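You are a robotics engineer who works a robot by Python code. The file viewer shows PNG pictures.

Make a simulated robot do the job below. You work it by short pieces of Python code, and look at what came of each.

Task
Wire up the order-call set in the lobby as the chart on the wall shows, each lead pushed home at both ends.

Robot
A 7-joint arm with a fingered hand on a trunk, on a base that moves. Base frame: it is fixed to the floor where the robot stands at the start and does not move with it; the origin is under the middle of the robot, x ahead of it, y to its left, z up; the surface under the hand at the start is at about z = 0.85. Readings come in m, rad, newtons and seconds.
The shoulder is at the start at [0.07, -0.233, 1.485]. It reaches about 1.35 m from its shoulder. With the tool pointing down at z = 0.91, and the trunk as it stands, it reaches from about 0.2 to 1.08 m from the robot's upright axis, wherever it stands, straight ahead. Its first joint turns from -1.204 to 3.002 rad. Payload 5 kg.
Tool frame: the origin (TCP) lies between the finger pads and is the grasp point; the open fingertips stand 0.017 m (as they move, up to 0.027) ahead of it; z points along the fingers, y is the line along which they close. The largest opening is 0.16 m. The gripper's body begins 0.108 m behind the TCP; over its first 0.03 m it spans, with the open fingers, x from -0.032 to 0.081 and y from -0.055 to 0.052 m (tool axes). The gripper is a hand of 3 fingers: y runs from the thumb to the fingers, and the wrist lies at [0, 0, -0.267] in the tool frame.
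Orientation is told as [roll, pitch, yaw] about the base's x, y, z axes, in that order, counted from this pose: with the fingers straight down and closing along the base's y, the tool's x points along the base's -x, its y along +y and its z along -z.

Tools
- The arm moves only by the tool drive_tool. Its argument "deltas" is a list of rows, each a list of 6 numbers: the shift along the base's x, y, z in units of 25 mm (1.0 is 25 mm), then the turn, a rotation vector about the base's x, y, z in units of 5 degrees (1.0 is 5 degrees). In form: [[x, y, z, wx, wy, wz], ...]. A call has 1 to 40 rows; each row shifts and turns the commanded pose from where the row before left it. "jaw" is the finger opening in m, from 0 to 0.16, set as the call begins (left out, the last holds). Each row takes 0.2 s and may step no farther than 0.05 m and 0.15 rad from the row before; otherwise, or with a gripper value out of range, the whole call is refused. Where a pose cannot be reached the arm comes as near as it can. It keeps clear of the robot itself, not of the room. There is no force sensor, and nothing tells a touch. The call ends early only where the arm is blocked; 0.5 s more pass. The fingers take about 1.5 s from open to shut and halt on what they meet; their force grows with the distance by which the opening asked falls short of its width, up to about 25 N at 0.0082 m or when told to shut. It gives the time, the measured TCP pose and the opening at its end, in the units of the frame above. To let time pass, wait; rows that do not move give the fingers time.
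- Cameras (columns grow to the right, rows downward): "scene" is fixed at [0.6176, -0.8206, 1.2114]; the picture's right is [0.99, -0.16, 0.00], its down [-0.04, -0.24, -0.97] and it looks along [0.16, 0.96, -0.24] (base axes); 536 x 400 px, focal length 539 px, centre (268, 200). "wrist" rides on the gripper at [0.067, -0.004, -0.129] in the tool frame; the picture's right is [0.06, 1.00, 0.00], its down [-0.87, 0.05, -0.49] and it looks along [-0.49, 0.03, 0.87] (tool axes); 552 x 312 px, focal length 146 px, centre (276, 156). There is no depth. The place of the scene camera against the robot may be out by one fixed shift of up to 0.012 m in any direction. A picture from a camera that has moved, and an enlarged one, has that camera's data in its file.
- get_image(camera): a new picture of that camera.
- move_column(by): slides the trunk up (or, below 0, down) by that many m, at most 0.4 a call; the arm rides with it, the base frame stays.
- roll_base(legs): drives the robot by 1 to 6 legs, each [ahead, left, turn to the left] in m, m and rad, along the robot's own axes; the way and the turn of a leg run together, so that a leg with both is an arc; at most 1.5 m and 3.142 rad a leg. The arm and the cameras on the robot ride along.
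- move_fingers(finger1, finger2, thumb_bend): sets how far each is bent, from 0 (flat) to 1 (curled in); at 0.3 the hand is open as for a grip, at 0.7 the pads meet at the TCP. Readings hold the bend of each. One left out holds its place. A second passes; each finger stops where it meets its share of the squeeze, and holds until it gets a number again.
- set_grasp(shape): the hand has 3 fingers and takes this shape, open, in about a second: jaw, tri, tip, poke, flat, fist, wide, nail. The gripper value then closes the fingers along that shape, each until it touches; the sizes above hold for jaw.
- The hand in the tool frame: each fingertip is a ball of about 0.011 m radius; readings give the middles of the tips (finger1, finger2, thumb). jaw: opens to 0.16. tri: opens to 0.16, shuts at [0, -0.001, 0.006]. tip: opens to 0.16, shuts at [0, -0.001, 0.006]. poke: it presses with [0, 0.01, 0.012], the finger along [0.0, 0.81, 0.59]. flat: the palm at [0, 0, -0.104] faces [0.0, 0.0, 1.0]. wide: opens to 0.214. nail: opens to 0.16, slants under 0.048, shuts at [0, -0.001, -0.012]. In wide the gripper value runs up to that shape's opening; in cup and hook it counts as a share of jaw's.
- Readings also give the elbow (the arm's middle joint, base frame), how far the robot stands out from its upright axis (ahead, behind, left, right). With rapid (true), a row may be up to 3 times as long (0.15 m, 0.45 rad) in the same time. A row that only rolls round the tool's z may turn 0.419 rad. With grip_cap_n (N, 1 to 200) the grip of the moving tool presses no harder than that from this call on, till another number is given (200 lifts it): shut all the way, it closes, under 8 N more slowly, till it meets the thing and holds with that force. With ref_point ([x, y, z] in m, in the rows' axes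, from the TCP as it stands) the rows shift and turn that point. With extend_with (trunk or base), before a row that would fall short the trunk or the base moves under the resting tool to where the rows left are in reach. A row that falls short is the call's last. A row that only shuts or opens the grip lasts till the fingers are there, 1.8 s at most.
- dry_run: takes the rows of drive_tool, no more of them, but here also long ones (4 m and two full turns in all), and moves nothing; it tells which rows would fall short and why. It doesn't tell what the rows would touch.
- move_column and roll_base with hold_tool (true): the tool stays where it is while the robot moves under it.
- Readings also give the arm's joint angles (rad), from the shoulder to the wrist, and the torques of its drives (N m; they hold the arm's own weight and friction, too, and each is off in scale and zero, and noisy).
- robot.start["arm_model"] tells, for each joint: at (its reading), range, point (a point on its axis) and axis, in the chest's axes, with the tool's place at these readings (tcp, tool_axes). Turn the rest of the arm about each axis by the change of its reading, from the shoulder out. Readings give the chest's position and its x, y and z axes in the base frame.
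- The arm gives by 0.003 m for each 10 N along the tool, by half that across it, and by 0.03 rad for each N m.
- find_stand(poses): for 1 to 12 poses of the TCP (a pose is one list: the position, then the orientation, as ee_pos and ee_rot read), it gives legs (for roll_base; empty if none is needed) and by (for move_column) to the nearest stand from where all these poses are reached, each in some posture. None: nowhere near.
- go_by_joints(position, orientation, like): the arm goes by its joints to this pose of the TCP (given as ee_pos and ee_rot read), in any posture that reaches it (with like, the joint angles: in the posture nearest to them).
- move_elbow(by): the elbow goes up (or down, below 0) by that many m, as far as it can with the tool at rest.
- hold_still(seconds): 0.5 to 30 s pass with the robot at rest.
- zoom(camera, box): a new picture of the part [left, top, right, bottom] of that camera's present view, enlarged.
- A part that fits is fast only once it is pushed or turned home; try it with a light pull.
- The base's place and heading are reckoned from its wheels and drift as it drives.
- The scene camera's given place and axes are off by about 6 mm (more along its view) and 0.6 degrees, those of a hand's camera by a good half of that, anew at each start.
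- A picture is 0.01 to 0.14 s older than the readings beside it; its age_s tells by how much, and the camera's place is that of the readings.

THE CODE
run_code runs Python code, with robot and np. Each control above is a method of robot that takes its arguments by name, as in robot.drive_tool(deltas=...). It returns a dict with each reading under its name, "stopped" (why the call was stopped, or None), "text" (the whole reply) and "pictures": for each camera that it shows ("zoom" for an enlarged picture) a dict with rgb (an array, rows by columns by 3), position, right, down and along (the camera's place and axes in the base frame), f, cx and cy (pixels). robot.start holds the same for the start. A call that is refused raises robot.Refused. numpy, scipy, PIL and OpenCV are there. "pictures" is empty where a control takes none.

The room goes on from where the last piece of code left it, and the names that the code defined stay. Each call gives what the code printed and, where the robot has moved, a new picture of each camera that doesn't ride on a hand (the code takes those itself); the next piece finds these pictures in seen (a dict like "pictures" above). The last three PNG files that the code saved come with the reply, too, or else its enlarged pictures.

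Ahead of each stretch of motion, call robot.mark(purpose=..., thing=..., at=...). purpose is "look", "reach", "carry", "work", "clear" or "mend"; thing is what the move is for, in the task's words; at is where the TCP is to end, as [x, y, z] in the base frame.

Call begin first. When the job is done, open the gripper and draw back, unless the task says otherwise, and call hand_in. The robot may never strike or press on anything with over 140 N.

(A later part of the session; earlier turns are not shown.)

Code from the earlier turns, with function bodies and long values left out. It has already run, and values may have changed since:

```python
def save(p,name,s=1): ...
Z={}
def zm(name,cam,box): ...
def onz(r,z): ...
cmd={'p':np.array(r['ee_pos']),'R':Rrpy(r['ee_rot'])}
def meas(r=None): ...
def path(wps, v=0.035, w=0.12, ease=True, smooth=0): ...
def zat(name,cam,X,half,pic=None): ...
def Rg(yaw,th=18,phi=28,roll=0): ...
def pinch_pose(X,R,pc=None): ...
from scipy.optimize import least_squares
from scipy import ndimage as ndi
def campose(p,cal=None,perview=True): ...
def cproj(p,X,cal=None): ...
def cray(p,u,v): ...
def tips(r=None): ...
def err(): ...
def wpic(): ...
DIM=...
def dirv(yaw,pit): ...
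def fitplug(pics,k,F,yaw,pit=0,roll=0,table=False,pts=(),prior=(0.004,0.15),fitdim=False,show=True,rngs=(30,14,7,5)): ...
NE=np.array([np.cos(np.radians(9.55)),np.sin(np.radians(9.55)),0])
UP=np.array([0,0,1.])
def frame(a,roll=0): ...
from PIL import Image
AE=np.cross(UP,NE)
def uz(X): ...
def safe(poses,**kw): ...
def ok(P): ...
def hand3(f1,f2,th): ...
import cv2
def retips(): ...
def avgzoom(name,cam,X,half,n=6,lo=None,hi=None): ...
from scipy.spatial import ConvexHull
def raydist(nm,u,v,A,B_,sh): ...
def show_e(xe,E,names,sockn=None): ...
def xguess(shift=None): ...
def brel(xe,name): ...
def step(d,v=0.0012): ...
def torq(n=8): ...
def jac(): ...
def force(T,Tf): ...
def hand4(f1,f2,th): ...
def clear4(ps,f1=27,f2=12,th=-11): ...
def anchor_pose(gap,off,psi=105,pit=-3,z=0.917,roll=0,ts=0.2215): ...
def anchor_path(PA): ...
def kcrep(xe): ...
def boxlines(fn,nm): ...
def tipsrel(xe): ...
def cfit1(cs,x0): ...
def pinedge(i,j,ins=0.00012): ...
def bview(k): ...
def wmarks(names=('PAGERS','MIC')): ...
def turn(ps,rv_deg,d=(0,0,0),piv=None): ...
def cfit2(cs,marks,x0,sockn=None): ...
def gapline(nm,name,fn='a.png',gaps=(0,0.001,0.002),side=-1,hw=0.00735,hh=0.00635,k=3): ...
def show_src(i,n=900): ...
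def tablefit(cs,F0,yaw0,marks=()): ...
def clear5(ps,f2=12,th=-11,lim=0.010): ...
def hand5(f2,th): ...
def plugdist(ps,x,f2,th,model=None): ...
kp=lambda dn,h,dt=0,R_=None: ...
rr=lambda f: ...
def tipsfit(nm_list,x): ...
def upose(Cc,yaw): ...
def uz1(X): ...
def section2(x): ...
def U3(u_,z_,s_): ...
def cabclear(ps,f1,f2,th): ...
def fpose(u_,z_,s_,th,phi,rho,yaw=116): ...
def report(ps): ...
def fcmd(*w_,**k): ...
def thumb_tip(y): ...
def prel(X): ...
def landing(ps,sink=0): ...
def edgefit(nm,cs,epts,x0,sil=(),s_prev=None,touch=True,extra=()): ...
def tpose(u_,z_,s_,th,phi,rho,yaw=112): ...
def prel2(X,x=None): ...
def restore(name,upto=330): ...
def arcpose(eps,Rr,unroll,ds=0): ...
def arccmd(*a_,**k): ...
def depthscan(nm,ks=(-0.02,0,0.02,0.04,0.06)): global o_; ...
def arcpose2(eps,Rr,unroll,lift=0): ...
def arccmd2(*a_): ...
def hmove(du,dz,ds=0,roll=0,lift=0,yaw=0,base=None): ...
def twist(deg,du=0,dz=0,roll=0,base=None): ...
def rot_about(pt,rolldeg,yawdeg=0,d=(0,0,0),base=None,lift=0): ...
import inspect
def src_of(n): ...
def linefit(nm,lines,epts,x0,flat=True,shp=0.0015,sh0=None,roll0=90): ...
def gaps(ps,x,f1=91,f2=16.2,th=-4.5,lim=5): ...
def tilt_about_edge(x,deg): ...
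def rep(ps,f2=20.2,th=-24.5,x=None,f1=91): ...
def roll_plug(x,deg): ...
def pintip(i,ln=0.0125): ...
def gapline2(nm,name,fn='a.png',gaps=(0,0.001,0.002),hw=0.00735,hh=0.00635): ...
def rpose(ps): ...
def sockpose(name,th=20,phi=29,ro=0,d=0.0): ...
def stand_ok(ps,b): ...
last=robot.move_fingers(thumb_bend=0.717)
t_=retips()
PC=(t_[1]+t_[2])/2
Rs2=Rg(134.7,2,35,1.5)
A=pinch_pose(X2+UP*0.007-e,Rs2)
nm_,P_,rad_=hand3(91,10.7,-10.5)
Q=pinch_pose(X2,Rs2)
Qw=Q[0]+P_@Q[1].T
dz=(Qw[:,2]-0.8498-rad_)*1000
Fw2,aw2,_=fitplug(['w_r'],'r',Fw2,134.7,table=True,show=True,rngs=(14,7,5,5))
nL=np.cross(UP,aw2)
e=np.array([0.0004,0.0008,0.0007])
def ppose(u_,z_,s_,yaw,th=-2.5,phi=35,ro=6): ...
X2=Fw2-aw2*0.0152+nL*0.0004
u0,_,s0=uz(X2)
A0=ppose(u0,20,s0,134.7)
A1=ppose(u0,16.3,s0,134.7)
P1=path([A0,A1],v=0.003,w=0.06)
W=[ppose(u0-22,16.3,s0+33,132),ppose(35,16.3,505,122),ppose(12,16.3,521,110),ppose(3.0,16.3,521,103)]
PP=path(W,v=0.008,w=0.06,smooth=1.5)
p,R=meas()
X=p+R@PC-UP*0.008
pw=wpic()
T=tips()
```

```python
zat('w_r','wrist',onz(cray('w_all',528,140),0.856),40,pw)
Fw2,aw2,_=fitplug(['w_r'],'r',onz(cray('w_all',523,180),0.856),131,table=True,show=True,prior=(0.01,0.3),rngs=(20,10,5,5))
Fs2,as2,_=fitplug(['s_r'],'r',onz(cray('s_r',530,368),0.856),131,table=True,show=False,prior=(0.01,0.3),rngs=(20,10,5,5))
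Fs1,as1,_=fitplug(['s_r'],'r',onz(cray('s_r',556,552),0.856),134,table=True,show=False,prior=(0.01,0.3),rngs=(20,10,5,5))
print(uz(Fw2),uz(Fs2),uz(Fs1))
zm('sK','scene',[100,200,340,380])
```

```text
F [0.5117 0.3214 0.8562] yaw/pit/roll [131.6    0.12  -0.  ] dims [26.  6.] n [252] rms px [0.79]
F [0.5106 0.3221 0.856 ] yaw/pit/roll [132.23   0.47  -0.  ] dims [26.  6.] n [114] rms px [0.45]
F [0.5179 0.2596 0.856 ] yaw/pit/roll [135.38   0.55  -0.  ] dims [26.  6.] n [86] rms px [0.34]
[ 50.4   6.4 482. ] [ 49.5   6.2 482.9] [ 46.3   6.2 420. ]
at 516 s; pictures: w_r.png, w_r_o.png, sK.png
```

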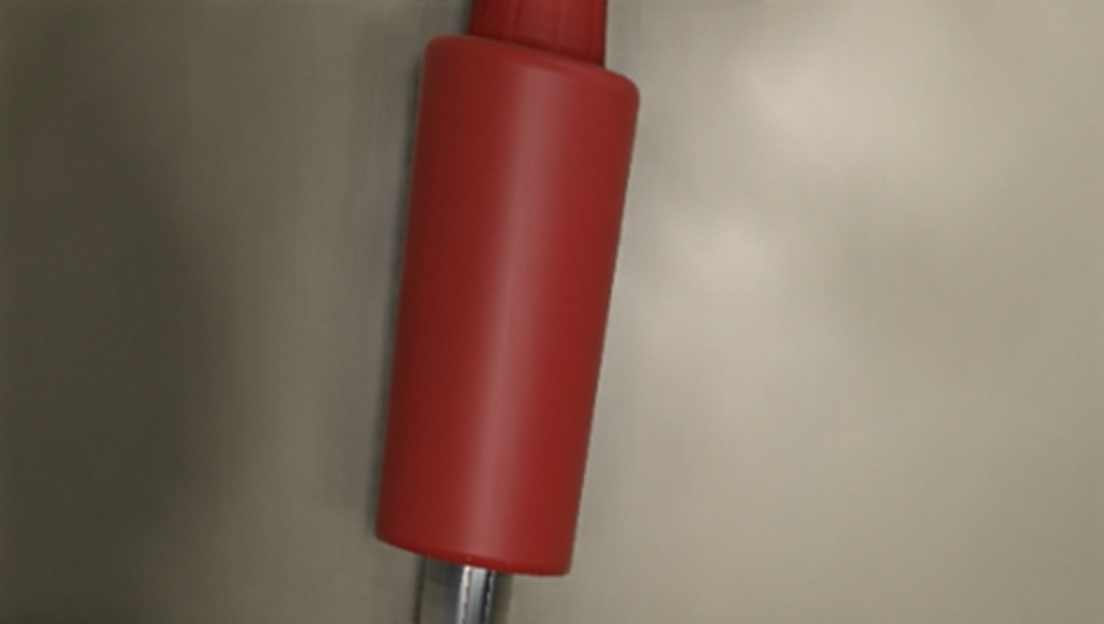

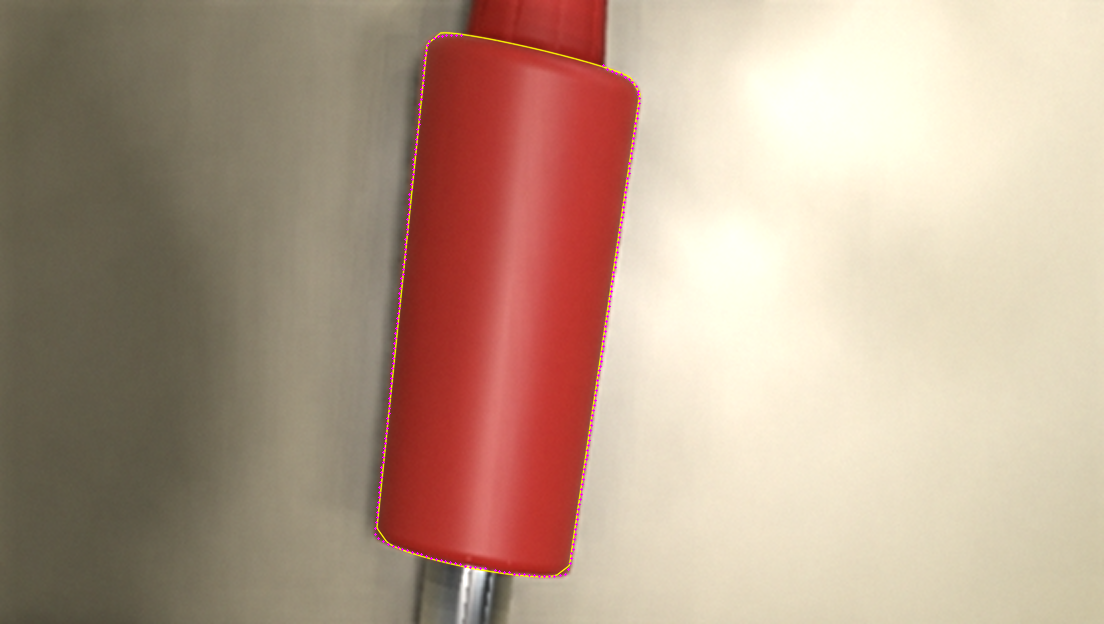

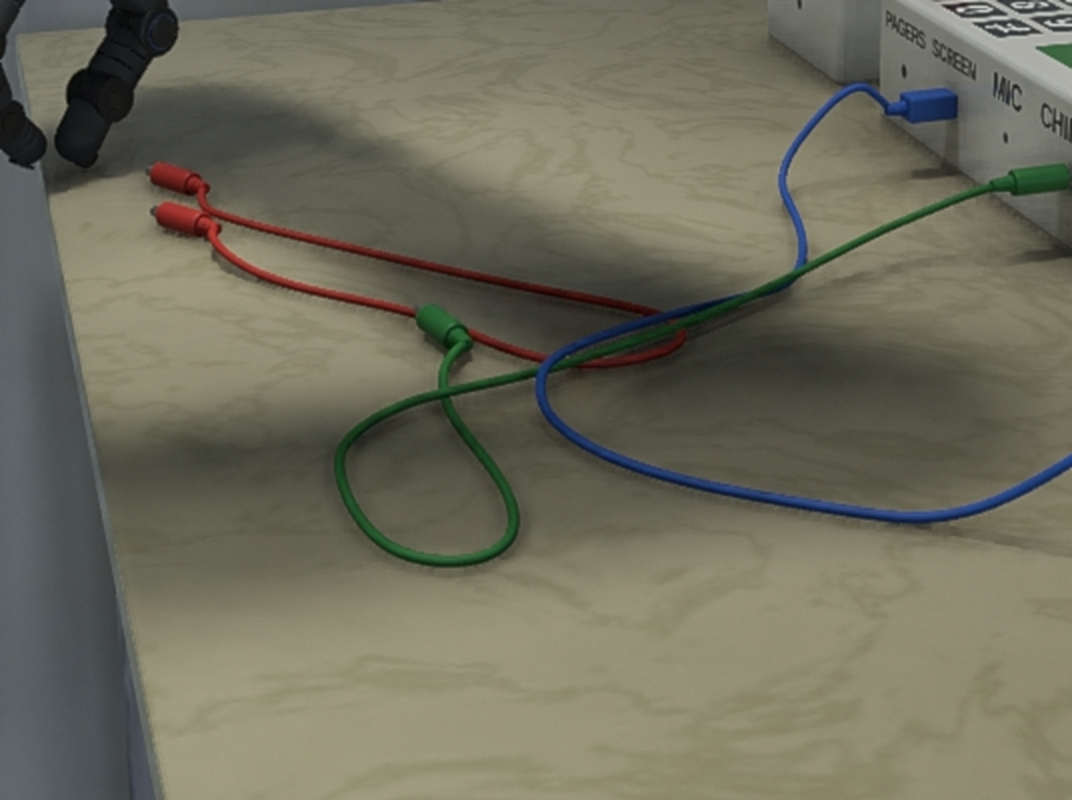

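```python
PC=np.array([-0.0076,0.0005,0.0046]); e=np.array([0.0,0.0004,0.0010])
nL=np.cross(UP,aw2); X2=Fw2-aw2*0.0205-nL*0.0005; u0,_,s0=uz(X2); print(u0,s0)
W=[ppose(8,27,514,106),ppose(u0-8,33,s0+8,127),ppose(u0,26,s0,131.6),ppose(u0,20,s0,131.6)]
robot.mark(purpose='mend',thing='red lead, first plug: take it again',at=[float(v) for v in ppose(u0,15,s0,131.6)[0]])
PP=path(W,v=0.011,w=0.1,smooth=0.7)+[ppose(u0,z_,s0,131.6) for z_ in(17.5,15.8,15.0,15.0)]
r=safe(PP); print(last['fingertips'])
W=[ppose(38,15.0,489,125),ppose(16,15.0,503,115)]
PP=path(W,v=0.008,w=0.06,smooth=1.5)
robot.mark(purpose='carry',thing='red lead, first plug: slide it to the counter edge',at=[float(v) for v in ppose(3,15,508,108)[0]])
r=safe(PP); print(last['fingertips'],last['joint angles'])
p,R=meas(); X=p+R@PC-UP*0.008
zat('w_r','wrist',X,44); avgzoom('s_r2','scene',X,26,n=2)
```

```text
61.7 464.8
err mm [1.2 0.4 1.5] deg [0.71 0.34 0.23]
[[0.0152, 0.0905, 0.0054], [-0.0146, 0.0107, 0.0068], [-0.0002, -0.009, 0.0032]]
err mm [ 1.3 -0.2  0.9] deg [0.57 0.11 0.62]
[[0.0152, 0.0905, 0.0054], [-0.0146, 0.0107, 0.0068], [0.0003, -0.0101, 0.0031]] [1.443, -0.047, -2.072, 1.998, -1.201, -0.218, -0.611]
at 522 s; pictures: scene, w_r.png, s_r2.png
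```

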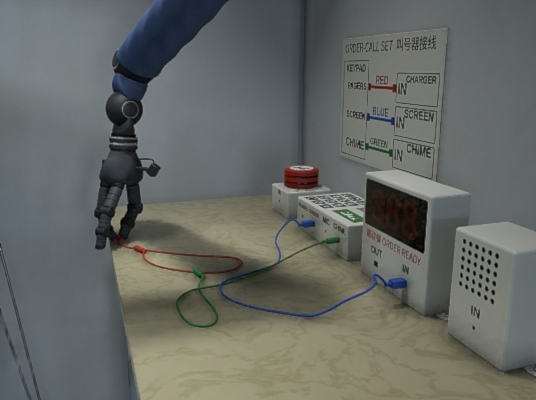

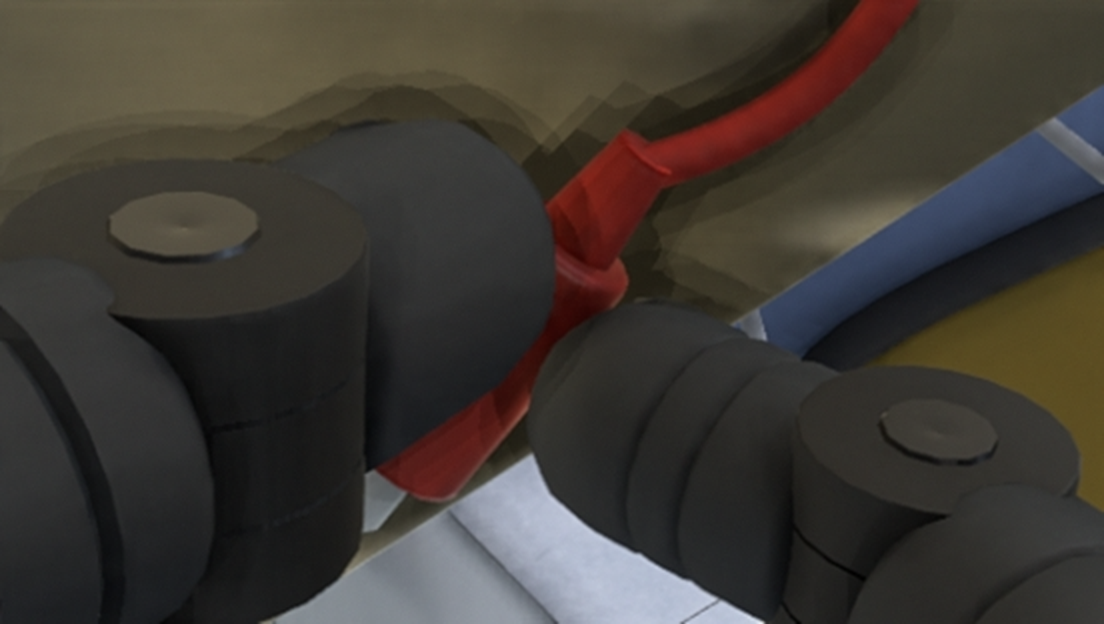

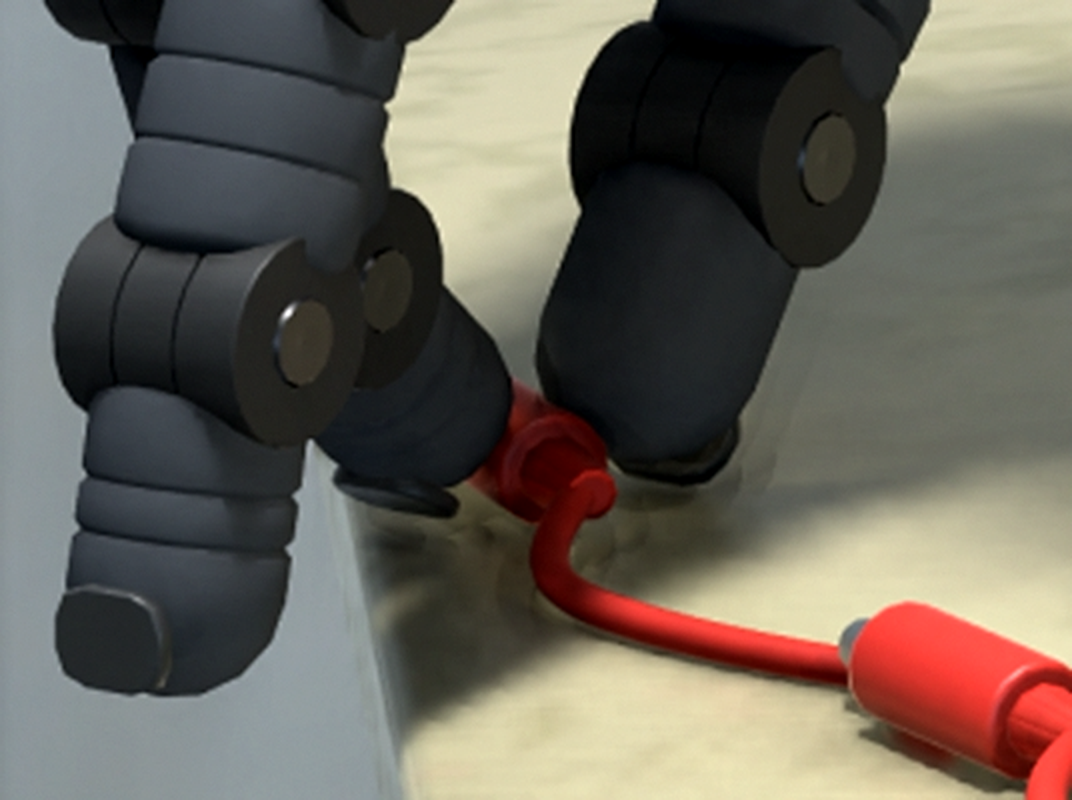

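```python
aq=dirv(np.radians(114),0); Fq=p+R@PC+aq*0.0205; Fq[2]=0.856
Fw2,aw2,_=fitplug(['w_r'],'r',Fq,114,table=True,show=True,prior=(0.01,0.3),rngs=(20,10,5,5))
print(uz(Fw2),uz(Fw2-aw2*0.015),'edge',[uz(onz(cray('w_r',*q),0.8498)).tolist() for q in((1100,88),(900,216),(735,322),(520,462),(345,574))])
T=tips(); nL=np.cross(UP,aw2); print([[round(float(v*1000),1) for v in((t-Fw2)@nL,t[2]-0.8498,-(t-Fw2)@aw2)] for t in T])
save(wpic(),'w.png',2)
```

```text
F [0.4665 0.3522 0.856 ] yaw/pit/roll [122.23   0.01  -0.  ] dims [26.  6.] n [66] rms px [1.87]
[ 11.    6.2 519.9] [ 16.8   6.2 506. ] edge [[0.3, 0.0, 451.8], [0.2, 0.0, 472.0], [0.1, 0.0, 489.7], [-0.2, 0.0, 514.2], [-0.4, 0.0, 535.3]]
[[68.9, 22.7, 81.6], [13.6, 14.0, 17.4], [-12.0, 15.1, 20.5]]
at 522 s; pictures: w_r_o.png, w.png
```

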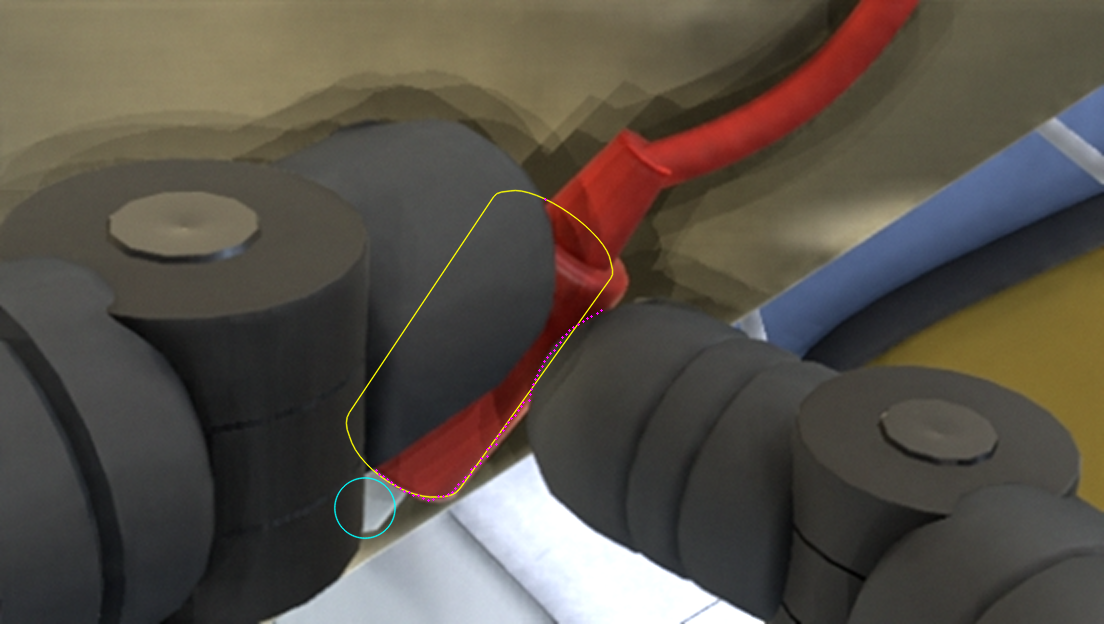

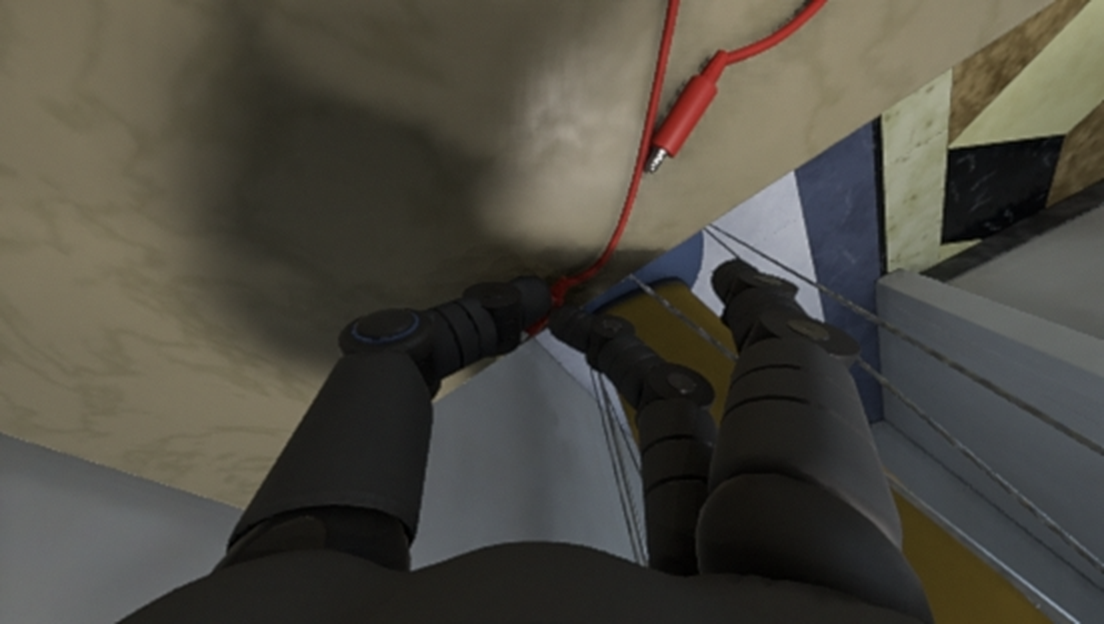

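```python
W=[ppose(9.5,15.0,513,110),ppose(3.6,15.0,517,106)]
PP=path(W,v=0.005,w=0.05,smooth=1)
r=safe(PP)
last=robot.move_fingers(finger2=0.668,thumb_bend=0.676); t_=retips()
p,R=meas(); X=p+R@PC-UP*0.008
zat('w_r','wrist',X,44); avgzoom('s_r2','scene',X,26,n=2)
aq=dirv(np.radians(112),0); Fq=p+R@PC+aq*0.0205; Fq[2]=0.856
Fw2,aw2,_=fitplug(['w_r'],'r',Fq,112,table=True,show=True,prior=(0.01,0.3),rngs=(20,10,5,5))
print(uz(Fw2),uz(Fw2-aw2*0.015))
T=tips(); nL=np.cross(UP,aw2); print([[round(float(v*1000),1) for v in((t-Fw2)@nL,t[2]-0.8498,-(t-Fw2)@aw2)] for t in T])
```

```text
err mm [1.3 0.7 2.8] deg [0.4  0.16 0.12]
tips [[15.9, 90.7, 6.0], [-14.7, 17.9, 7.6], [0.0, -17.0, 1.5]]
F [0.4469 0.3615 0.856 ] yaw/pit/roll [126.59  -0.03  -0.  ] dims [26.  6.] n [31] rms px [1.21]
[ -6.8   6.2 532.2] [  0.    6.2 518.9]
[[74.8, 24.6, 62.7], [12.9, 16.7, 14.6], [-25.1, 18.9, 19.8]]
at 526 s; pictures: scene, w_r.png, s_r2.png, w_r_o.png
```

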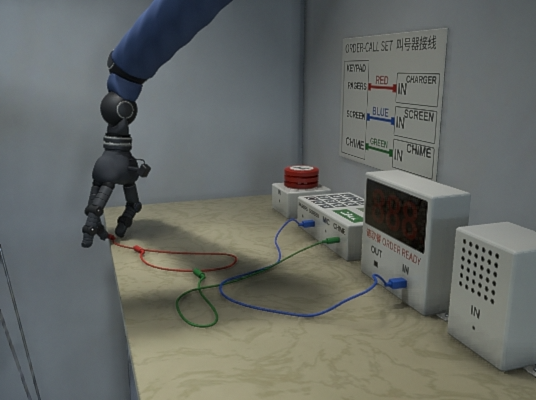

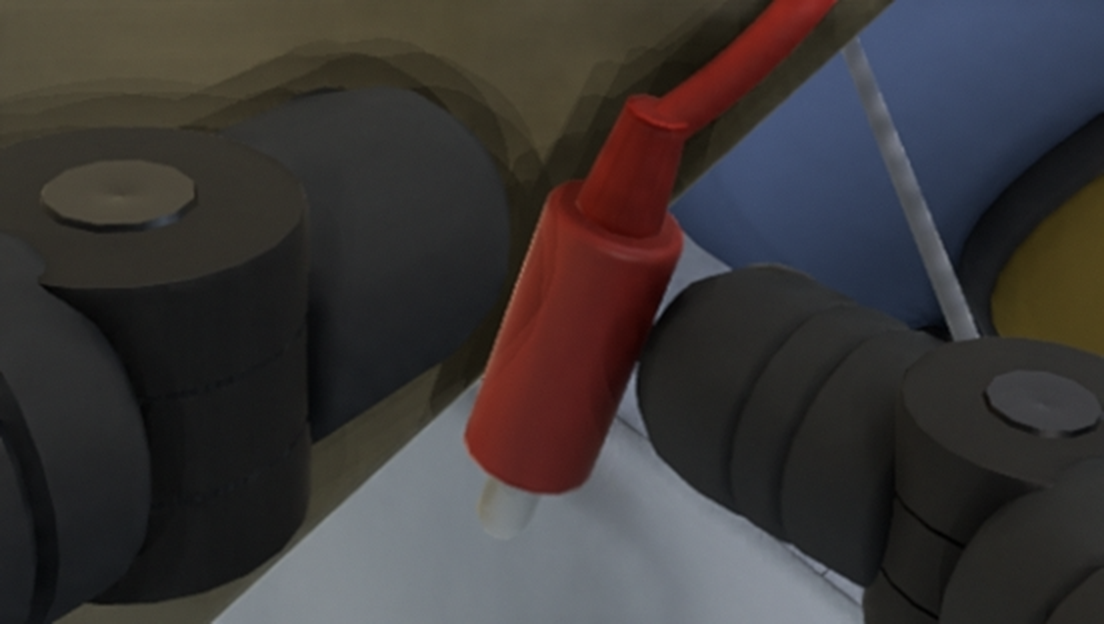

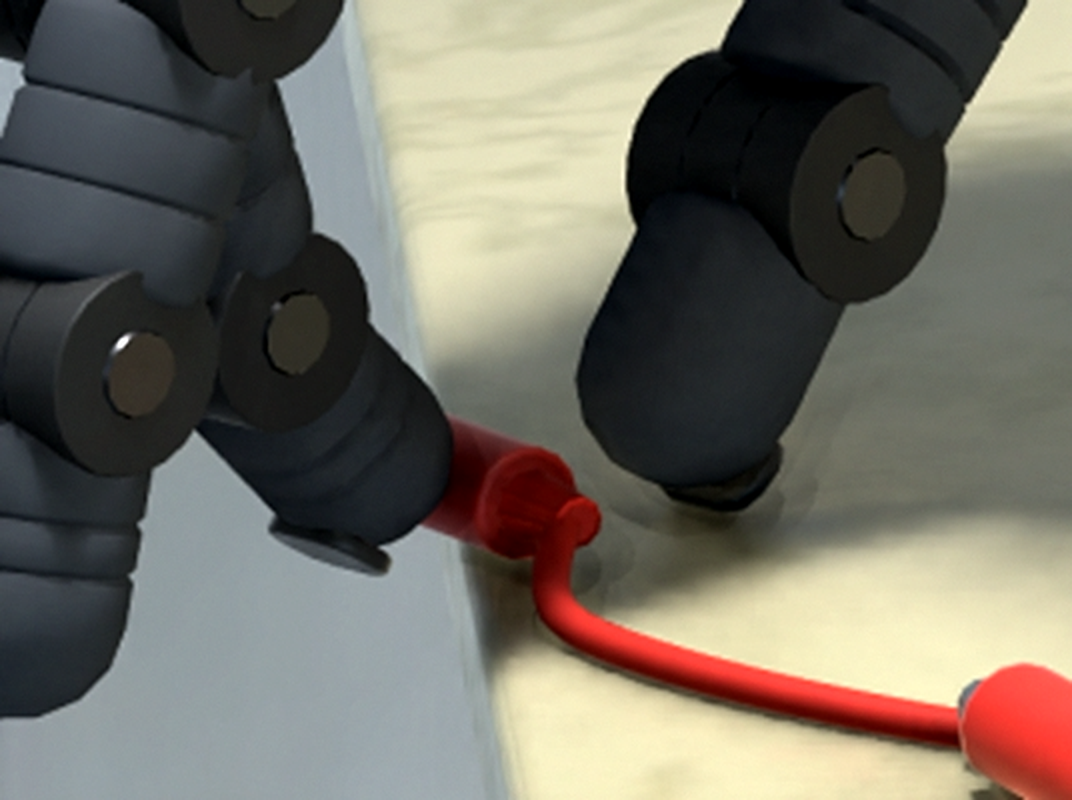

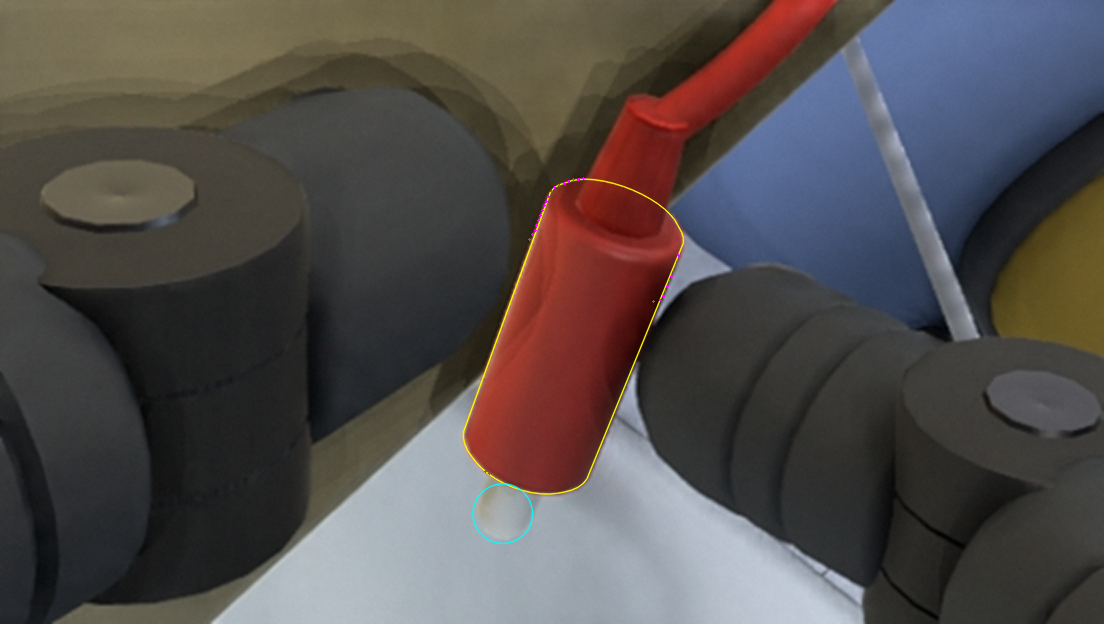

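```python
def chroma(nm,k):
    A=ndi.gaussian_filter(np.asarray(Z[nm]['rgb']).astype(float),(0.6,0.6,0))
    return (A[...,0]-A[...,1]-0.10*A[...,0]) if k=='r' else (A[...,1]-A[...,0])
def rbody(x,k,n=40):
    a=dirv(x[3],x[4]); nn,u=frame(a,0); t=np.linspace(0,2*np.pi,n,endpoint=False); C=np.outer(np.cos(t),nn)+np.outer(np.sin(t),u); r=DIM[k]['r']; Lb=0.0263; c=0.0007
    return np.concatenate([x[:3]-a*s+C*rr for s,rr in((0,r-c),(c*0.3,r-c*0.3),(c,r),(Lb-c,r),(Lb-c*0.3,r-c*0.3),(Lb,r-c))])
def rhull(nm,x,k):
    Q=cproj(Z[nm],rbody(x,k)-(x[6:9] if nm[0]=='w' else 0)); return Q[ConvexHull(Q).vertices]
def hdist(H,P):
    D=np.roll(H,-1,0)-H; N=np.column_stack([D[:,1],-D[:,0]])/np.linalg.norm(D,axis=1)[:,None]; N*=np.sign(((H-H.mean(0))*N).sum(1))[:,None]
    return ((P[:,None,:]-H[None])*N[None]).sum(2).max(1)
def redges(nm,x,k,win,occl=()):
    H=rhull(nm,x,k); B=chroma(nm,k); out=[]; D=np.roll(H,-1,0)-H; ln=np.linalg.norm(D,axis=1); cs_=np.r_[0,np.cumsum(ln)]
    for s in np.arange(0,cs_[-1],6):
        i=np.searchsorted(cs_,s,side='right')-1; d=D[i]/ln[i]; q=H[i]+d*(s-cs_[i]); nn=np.array([d[1],-d[0]]); nn*=np.sign(nn@(q-H.mean(0)))
        ts=np.arange(-win-4,win+4.1,0.5); S_=q+ts[:,None]*nn
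        if S_.min()<2 or (S_[:,0]>2*B.shape[1]-3).any() or (S_[:,1]>2*B.shape[0]-3).any(): continue
        pr=np.mean([ndi.map_coordinates(B,((S_+d*e_)[:,::-1]/2-0.5).T,order=1) for e_ in(-2,0,2)],0); g=-np.gradient(ndi.gaussian_filter1d(pr,2)); j=8+g[8:-8].argmax()
        lo=pr[min(j+12,len(pr)-1)]; hi=pr[max(j-12,0)]
        if hi-lo<14 or lo>10 or j in(8,len(pr)-9): continue
        jj=np.arange(j-6,j+7); wg=np.clip(g[jj],0,None); P=q+nn*(ts[jj]@wg/wg.sum())
        if any(np.hypot(*(P-c_))<r_ for c_,r_ in occl): continue
        out.append(P)
    return np.array(out).reshape(-1,2)
def tipcirc(nm,T,rad,sh):
    o,Rc_=campose(Z[nm]); X=T-(sh if nm[0]=='w' else 0); return cproj(Z[nm],X),2*Z[nm]['f']*rad/((X-o)@Rc_[:,2])
def edge_u(s_): return 0.4-s_*0.0085
def rfit(names,k,x0,sil=(),epts=(),table=False,pts=(),marks=(),sh0=None,shp=0.002,wins=(22,10,5),hide=True):
    p,R=meas(); t0=np.array(last['fingertips'])[1:]; rad=[0.0105,0.0116]; x=np.r_[x0[:5],0,x0[6:9],np.zeros(6)]; sh0=np.array(x0[6:9]) if sh0 is None else sh0
    EA,EB=U3(edge_u(0),0,0),U3(edge_u(800),0,800)
    for win in wins:
        T=p+x[6:9]+(t0+x[9:15].reshape(2,3))@R.T
        E={nm:redges(nm,x,k,win,[(lambda c:(c[0],c[1]*1.07))(tipcirc(nm,t,r_,x[6:9])) for t,r_ in zip(T,rad)] if hide else ()) for nm in names}
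        def res(x):
            a=dirv(x[3],x[4]); o=[hdist(rhull(nm,x,k),e_)/2.5 for nm,e_ in E.items() if len(e_)]; T=p+x[6:9]+(t0+x[9:15].reshape(2,3))@R.T; sh=lambda nm:(x[6:9] if nm[0]=='w' else 0)
            for nm,f,uu,vv in sil: o0,D=cray(Z[nm],uu,vv); o.append([(np.linalg.norm(np.cross(T[f-1]-o0-sh(nm),D))-rad[f-1]+0.0001)/0.0003])
            for nm,uu,vv in epts: o.append([raydist(nm,uu,vv,EA,EB,sh(nm))[0]/0.0003])
            for nm,s,uu,vv in pts: o.append((cproj(Z[nm],x[:3]+a*s-sh(nm))-[uu,vv])/1.5)
            for nm,X,uu,vv in marks: o.append((cproj(Z[nm],X-sh(nm))-[uu,vv])/1.0)
            if table: o.append([(x[2]-a[2]*0.02-0.8558)/0.0004,x[4]/0.05])
            o+=[(x[6:9]-sh0)/shp,x[9:15]/np.array([0.0005,0.0012,0.001]*2),[x[5]/0.01],(x[:3]-x0[:3])/0.01,(x[3:5]-x0[3:5])/0.3]
            return np.concatenate(o)
        s=least_squares(res,x,x_scale=[1e-3]*3+[0.02]*3+[1e-3]*9,loss='soft_l1'); x=s.x
    t=t0+x[9:15].reshape(2,3); T=p+x[6:9]+t@R.T; a=dirv(x[3],x[4]); n,u=frame(a,0)
    print('n',{q:len(v) for q,v in E.items()},'rms %.2f'%np.sqrt(np.mean(s.fun**2)),'yaw/pitch',np.degrees(x[3:5]).round(1),'shift',(x[6:9]*1000).round(1),'tips',(t*1000).round(1).tolist())
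    for nme,tw,r_ in zip(('f2','th'),T,rad):
        v=np.array([(tw-x[:3])@n,(tw-x[:3])@u,-(tw-x[:3])@a])*1000; print(nme,'ez',ez(tw),'left/up/behind',v.round(1),'gap %.1f'%(np.hypot(v[0],v[1])-6-r_*1000))
    print('front',ez(x[:3]),'s16',ez(x[:3]-a*0.016))
    for nm,fn in zip(names,('a.png','b.png')):
        A=np.asarray(Z[nm]['rgb']).astype(np.uint8); im=np.array(Image.fromarray(A).resize((A.shape[1]*2,A.shape[0]*2),Image.LANCZOS)); im=np.ascontiguousarray((255*(im/255.)**0.65).astype(np.uint8))
        cv2.polylines(im,[np.round(rhull(nm,x,k)*16).astype(np.int32)],True,(255,255,0),1,cv2.LINE_AA,4)
        for q in E[nm]: cv2.circle(im,(int(q[0]),int(q[1])),1,(255,0,255),-1)
        for tw,r_ in zip(T,rad):
            o,_=campose(Z[nm]); sh=x[6:9] if nm[0]=='w' else 0; D=tw-sh-o; D/=np.linalg.norm(D); e1=np.cross(D,UP); e1/=np.linalg.norm(e1); e2=np.cross(D,e1)
            cv2.polylines(im,[np.round([cproj(Z[nm],tw-sh+r_*(np.cos(q)*e1+np.sin(q)*e2)) for q in np.linspace(0,6.29,60)]).astype(np.int32)],False,(0,255,255),1,cv2.LINE_AA)
        Image.fromarray(im).save(fn)
    return x[:9],T,t
def ez(X):
    v=uz(X); v[0]=round(v[0]-edge_u(v[2]),1); return v
def E3(u_,z_,s_): return U3(u_+edge_u(s_),z_,s_)
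sil=[('w_r',2,u,v) for u,v in[(405,90),(462,128),(500,185),(510,245),(500,295)]]+[('w_r',1,u,v) for u,v in[(740,268),(690,285),(637,385),(650,440)]]+[('s_r2',1,u,v) for u,v in[(432,385),(453,440),(445,495),(410,535)]]+[('s_r2',2,u,v) for u,v in[(585,335),(577,385),(590,432),(625,468)]]
epts=[('w_r',890,3),('w_r',675,203),('w_r',470,389),('w_r',213,622),('s_r2',358,5),('s_r2',425,370),('s_r2',512,795)]
xr,Tw,tj=rfit(['w_r','s_r2'],'r',np.r_[Fw2-NE*0.0015,np.radians(126.6),0,0,-0.0015,0,0],sil,epts,table=True)
```

```text
n {'w_r': 105, 's_r2': 37} rms 0.89 yaw/pitch [127.   -1.2] shift [-1.5 -3.4  1.6] tips [[-13.2, 20.3, 11.2], [1.9, -12.9, 5.9]]
f2 ez [-10.9  14.9 507.5] left/up/behind [14.9  7.4 17. ] gap 0.2
th ez [ 24.3  16.4 518.6] left/up/behind [-21.3   8.8  23.4] gap 5.5
front [ -5.2   7.1 529.3] s16 [  2.1   7.4 515.1]
at 526 s; pictures: a.png, b.png
```

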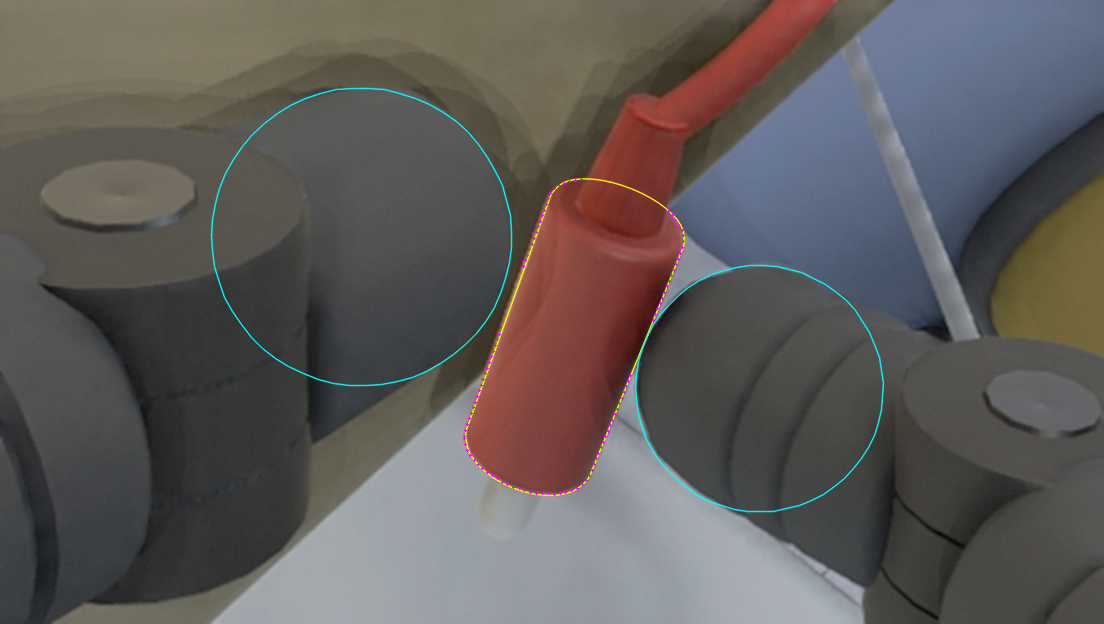

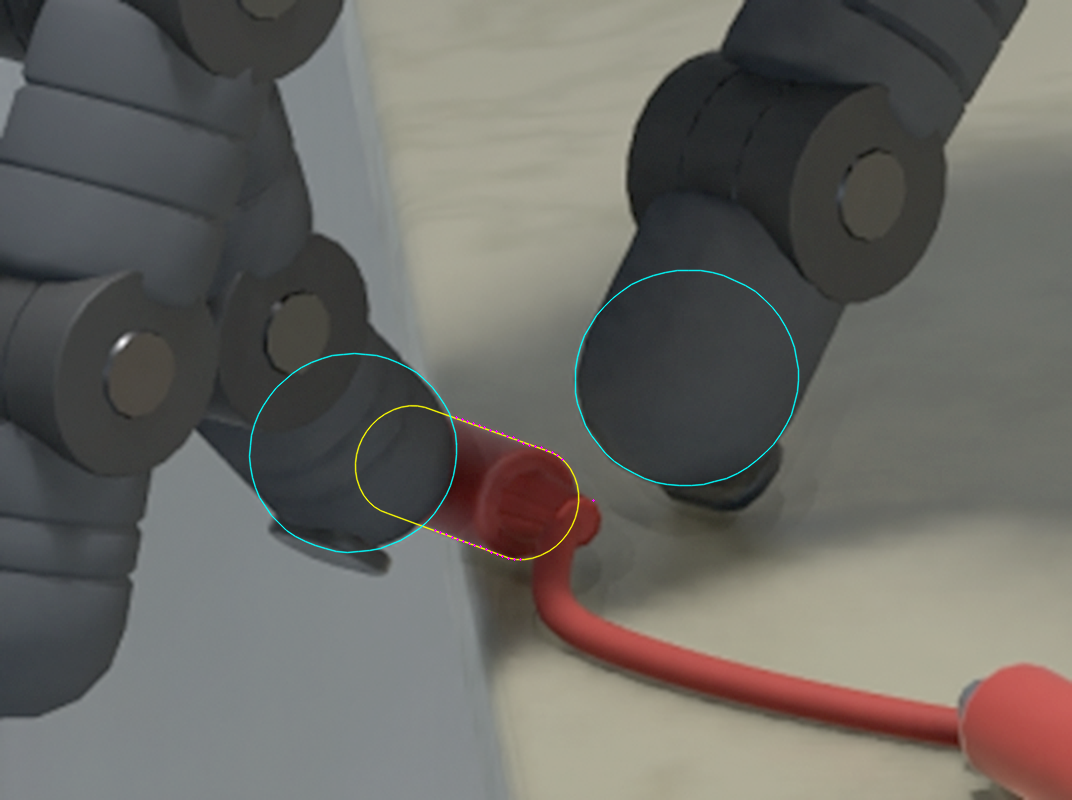

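```python
p,R=meas(); print('cam in tool',np.round((np.array(Z['w_r']['position'])-p)@R*1000,1), 'earlier',np.round((np.array(Z['wI']['position'])),4))
g=robot.get_image(camera='wrist'); print([k for k in g.keys()]); print(g['text'][:600])
retips()
```

```text
cam in tool [  69.2   -2.7 -123.9] earlier [ 0.8428 -0.1587  0.9801]
['stopped', 'text', 'taken', 'pictures']
taken
tips [[15.9, 90.7, 6.0], [-14.7, 17.9, 7.6], [0.0, -17.2, 1.4]]
at 526 s; pictures: scene
```

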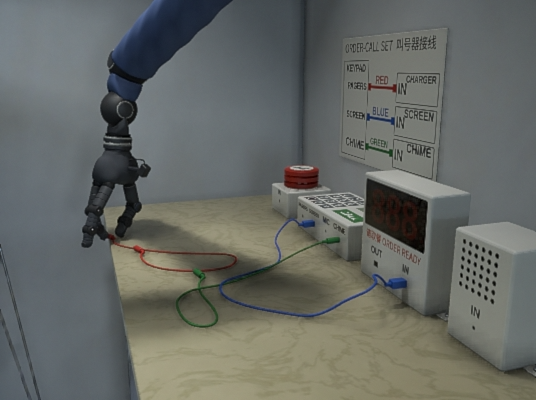

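```python
last=robot.hold_still(seconds=0.5); print(np.round(err()*1000,1),last['fingertips'],last['bend'],last['joint torques']); retips()
p,R=meas(); X=p+R@PC-UP*0.008
pw=wpic(); print('cam in tool',np.round((np.array(pw['position'])-p)@R*1000,1))
zat('w_r','wrist',X,44,pw); avgzoom('s_r2','scene',X,26,n=2)
```

```text
[2.2 3.2 3.5] [[0.0152, 0.0905, 0.0054], [-0.0151, 0.0179, 0.0075], [0.0001, -0.0143, 0.0058]] [0.3, 0.66, 0.7] [40.5, -2.38, 9.09, 5.44, -0.08, 0.72, 0.53]
tips [[15.9, 90.7, 6.0], [-14.7, 18.0, 6.6], [0.2, -14.2, 5.5]]
cam in tool [  68.9   -1.6 -128.8]
at 526 s; pictures: scene, w_r.png, s_r2.png
```

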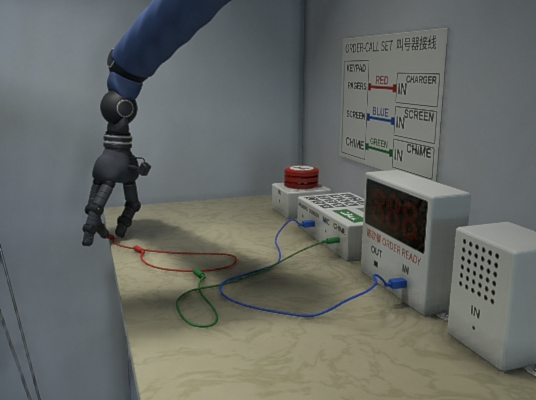

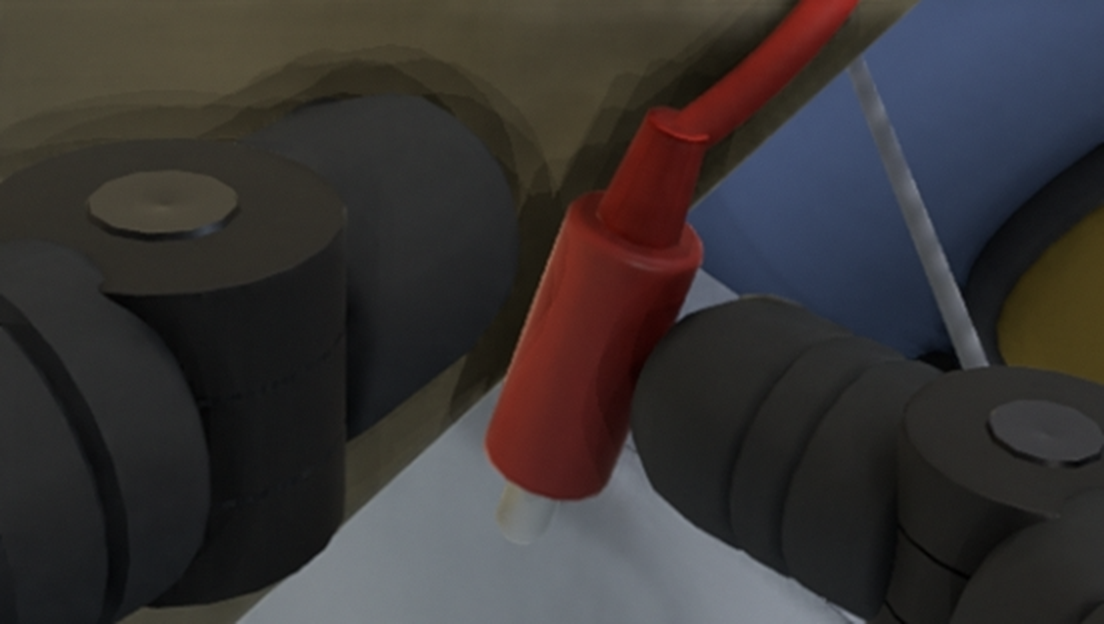

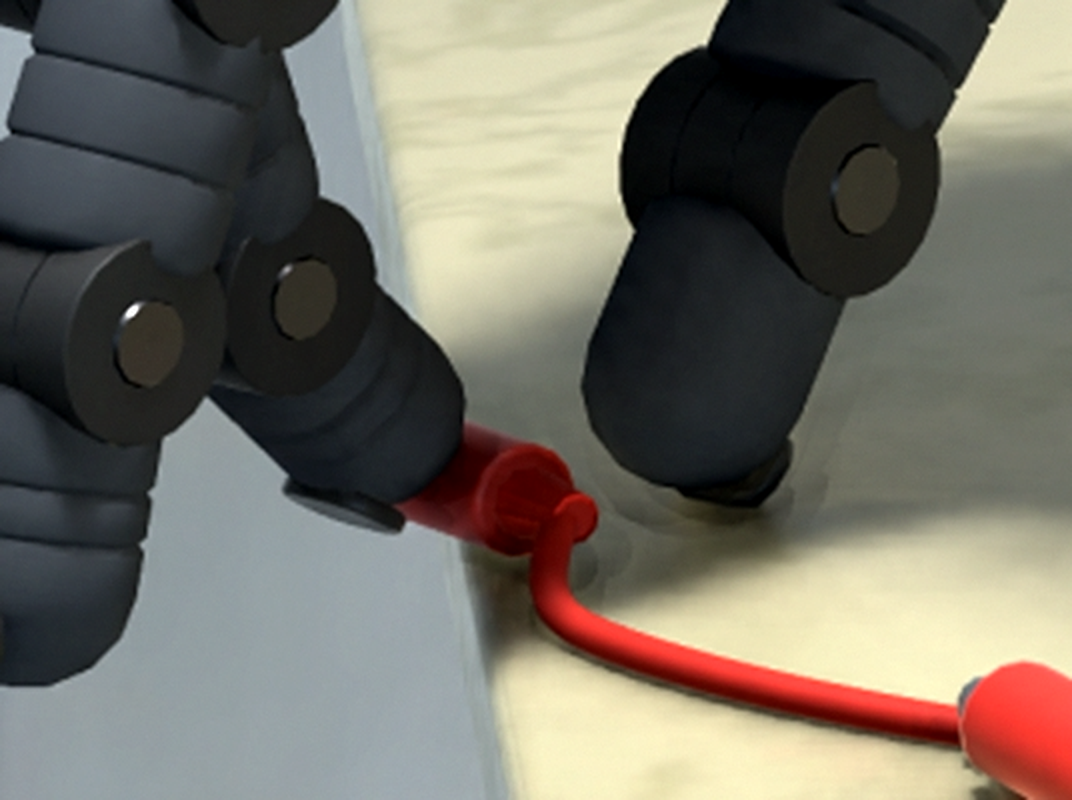

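```python
sil=[('w_r',2,u,v) for u,v in[(415,97),(472,135),(508,192),(518,250),(508,300)]]+[('w_r',1,u,v) for u,v in[(738,298),(688,316),(632,415),(646,470)]]+[('s_r2',1,u,v) for u,v in[(444,347),(465,402),(457,457),(422,495)]]+[('s_r2',2,u,v) for u,v in[(592,335),(583,385),(596,432),(632,470)]]
epts=[('w_r',914,3),('w_r',692,208),('w_r',495,388),('w_r',237,622),('s_r2',358,5),('s_r2',410,270),('s_r2',512,795)]
xr,Tw,tj=rfit(['w_r','s_r2'],'r',np.r_[xr[:6],-0.0015,0,0],sil,epts,table=True)
```

```text
n {'w_r': 98, 's_r2': 46} rms 0.62 yaw/pitch [126.8  -1.6] shift [-0.7 -2.6  0.7] tips [[-13.5, 19.9, 6.5], [1.9, -12.4, 5.3]]
f2 ez [ -9.5  18.5 508.3] left/up/behind [12.6 10.8 16.5] gap 0.1
th ez [ 24.9  16.  518.5] left/up/behind [-22.5   8.   23.1] gap 6.3
front [ -5.5   7.3 528.5] s16 [  1.8   7.7 514.3]
at 526 s; pictures: a.png, b.png
```

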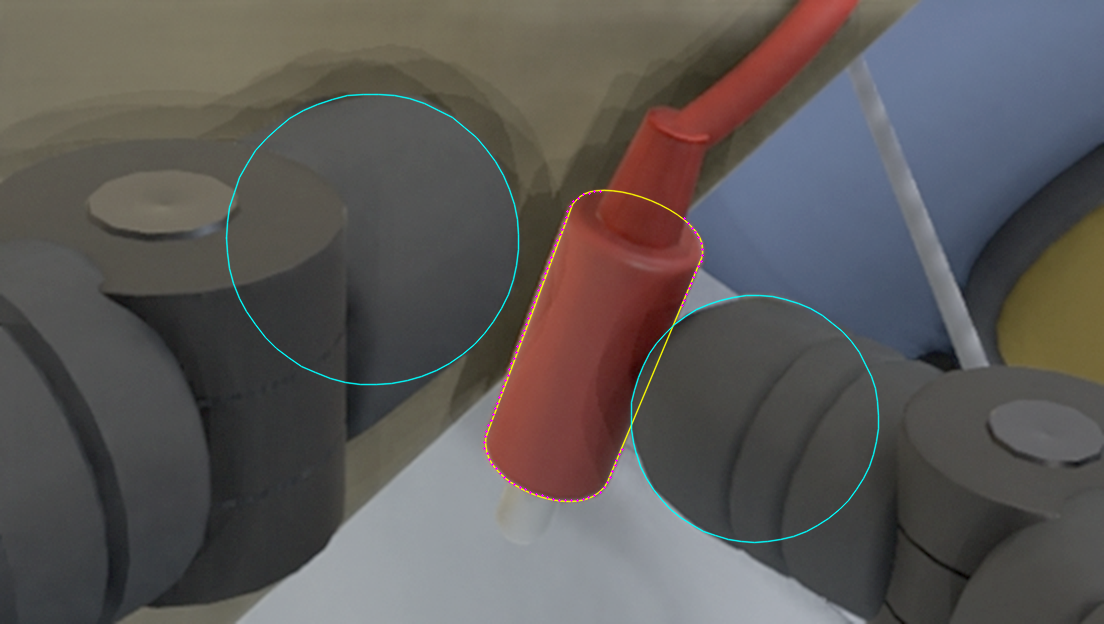

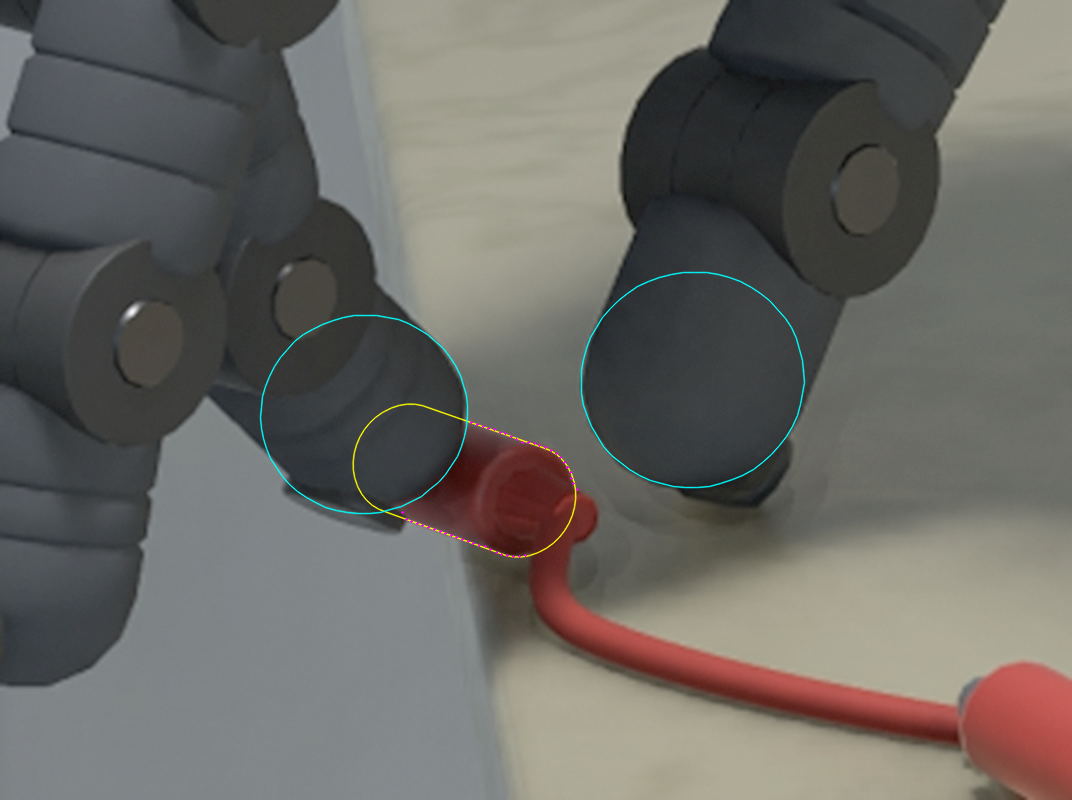

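```python
s_=inspect.getsource(rfit).replace("if table: o.append([(x[2]-a[2]*0.02-0.8558)/0.0004,x[4]/0.05])","if table: o.append([(x[2]-a[2]*0.016-0.8559)/0.0005]*60+[x[4]/0.05])").replace("p,R=meas(); t0","p,R=hand_now(); t0")
CAMT=None
def hand_now():
    p,R=meas(); pw=wpic(); return np.array(pw['position'])-R@np.array([0.0668,-0.0040,-0.1290]),R
import linecache
def redefine(src,name):
    fn='redef_'+name; linecache.cache[fn]=(len(src),None,src.splitlines(True),fn); exec(compile(src,fn,'exec'),globals())
redefine(s_,'rfit')
xr,Tw,tj=rfit(['w_r','s_r2'],'r',np.r_[xr[:6],-0.0010,0,0],sil,epts,table=True,wins=(10,5))
p,R=hand_now(); print('hand now - cmd',np.round((p-cmd['p'])*1000,1))
```

```text
n {'w_r': 63, 's_r2': 46} rms 0.53 yaw/pitch [127.5  -1.2] shift [-1.7  2.7 -0.8] tips [[-15.1, 17.6, 6.0], [0.1, -14.8, 4.9]]
f2 ez [ -9.2  17.2 513.3] left/up/behind [12.7 11.1 16.7] gap 0.3
th ez [ 25.1  14.5 523.6] left/up/behind [-22.4   8.2  23.6] gap 6.2
front [ -5.6   5.8 533.7] s16 [  1.8   6.1 519.6]
hand now - cmd [2.3 0.  3.4]
at 526 s; pictures: a.png, b.png
```

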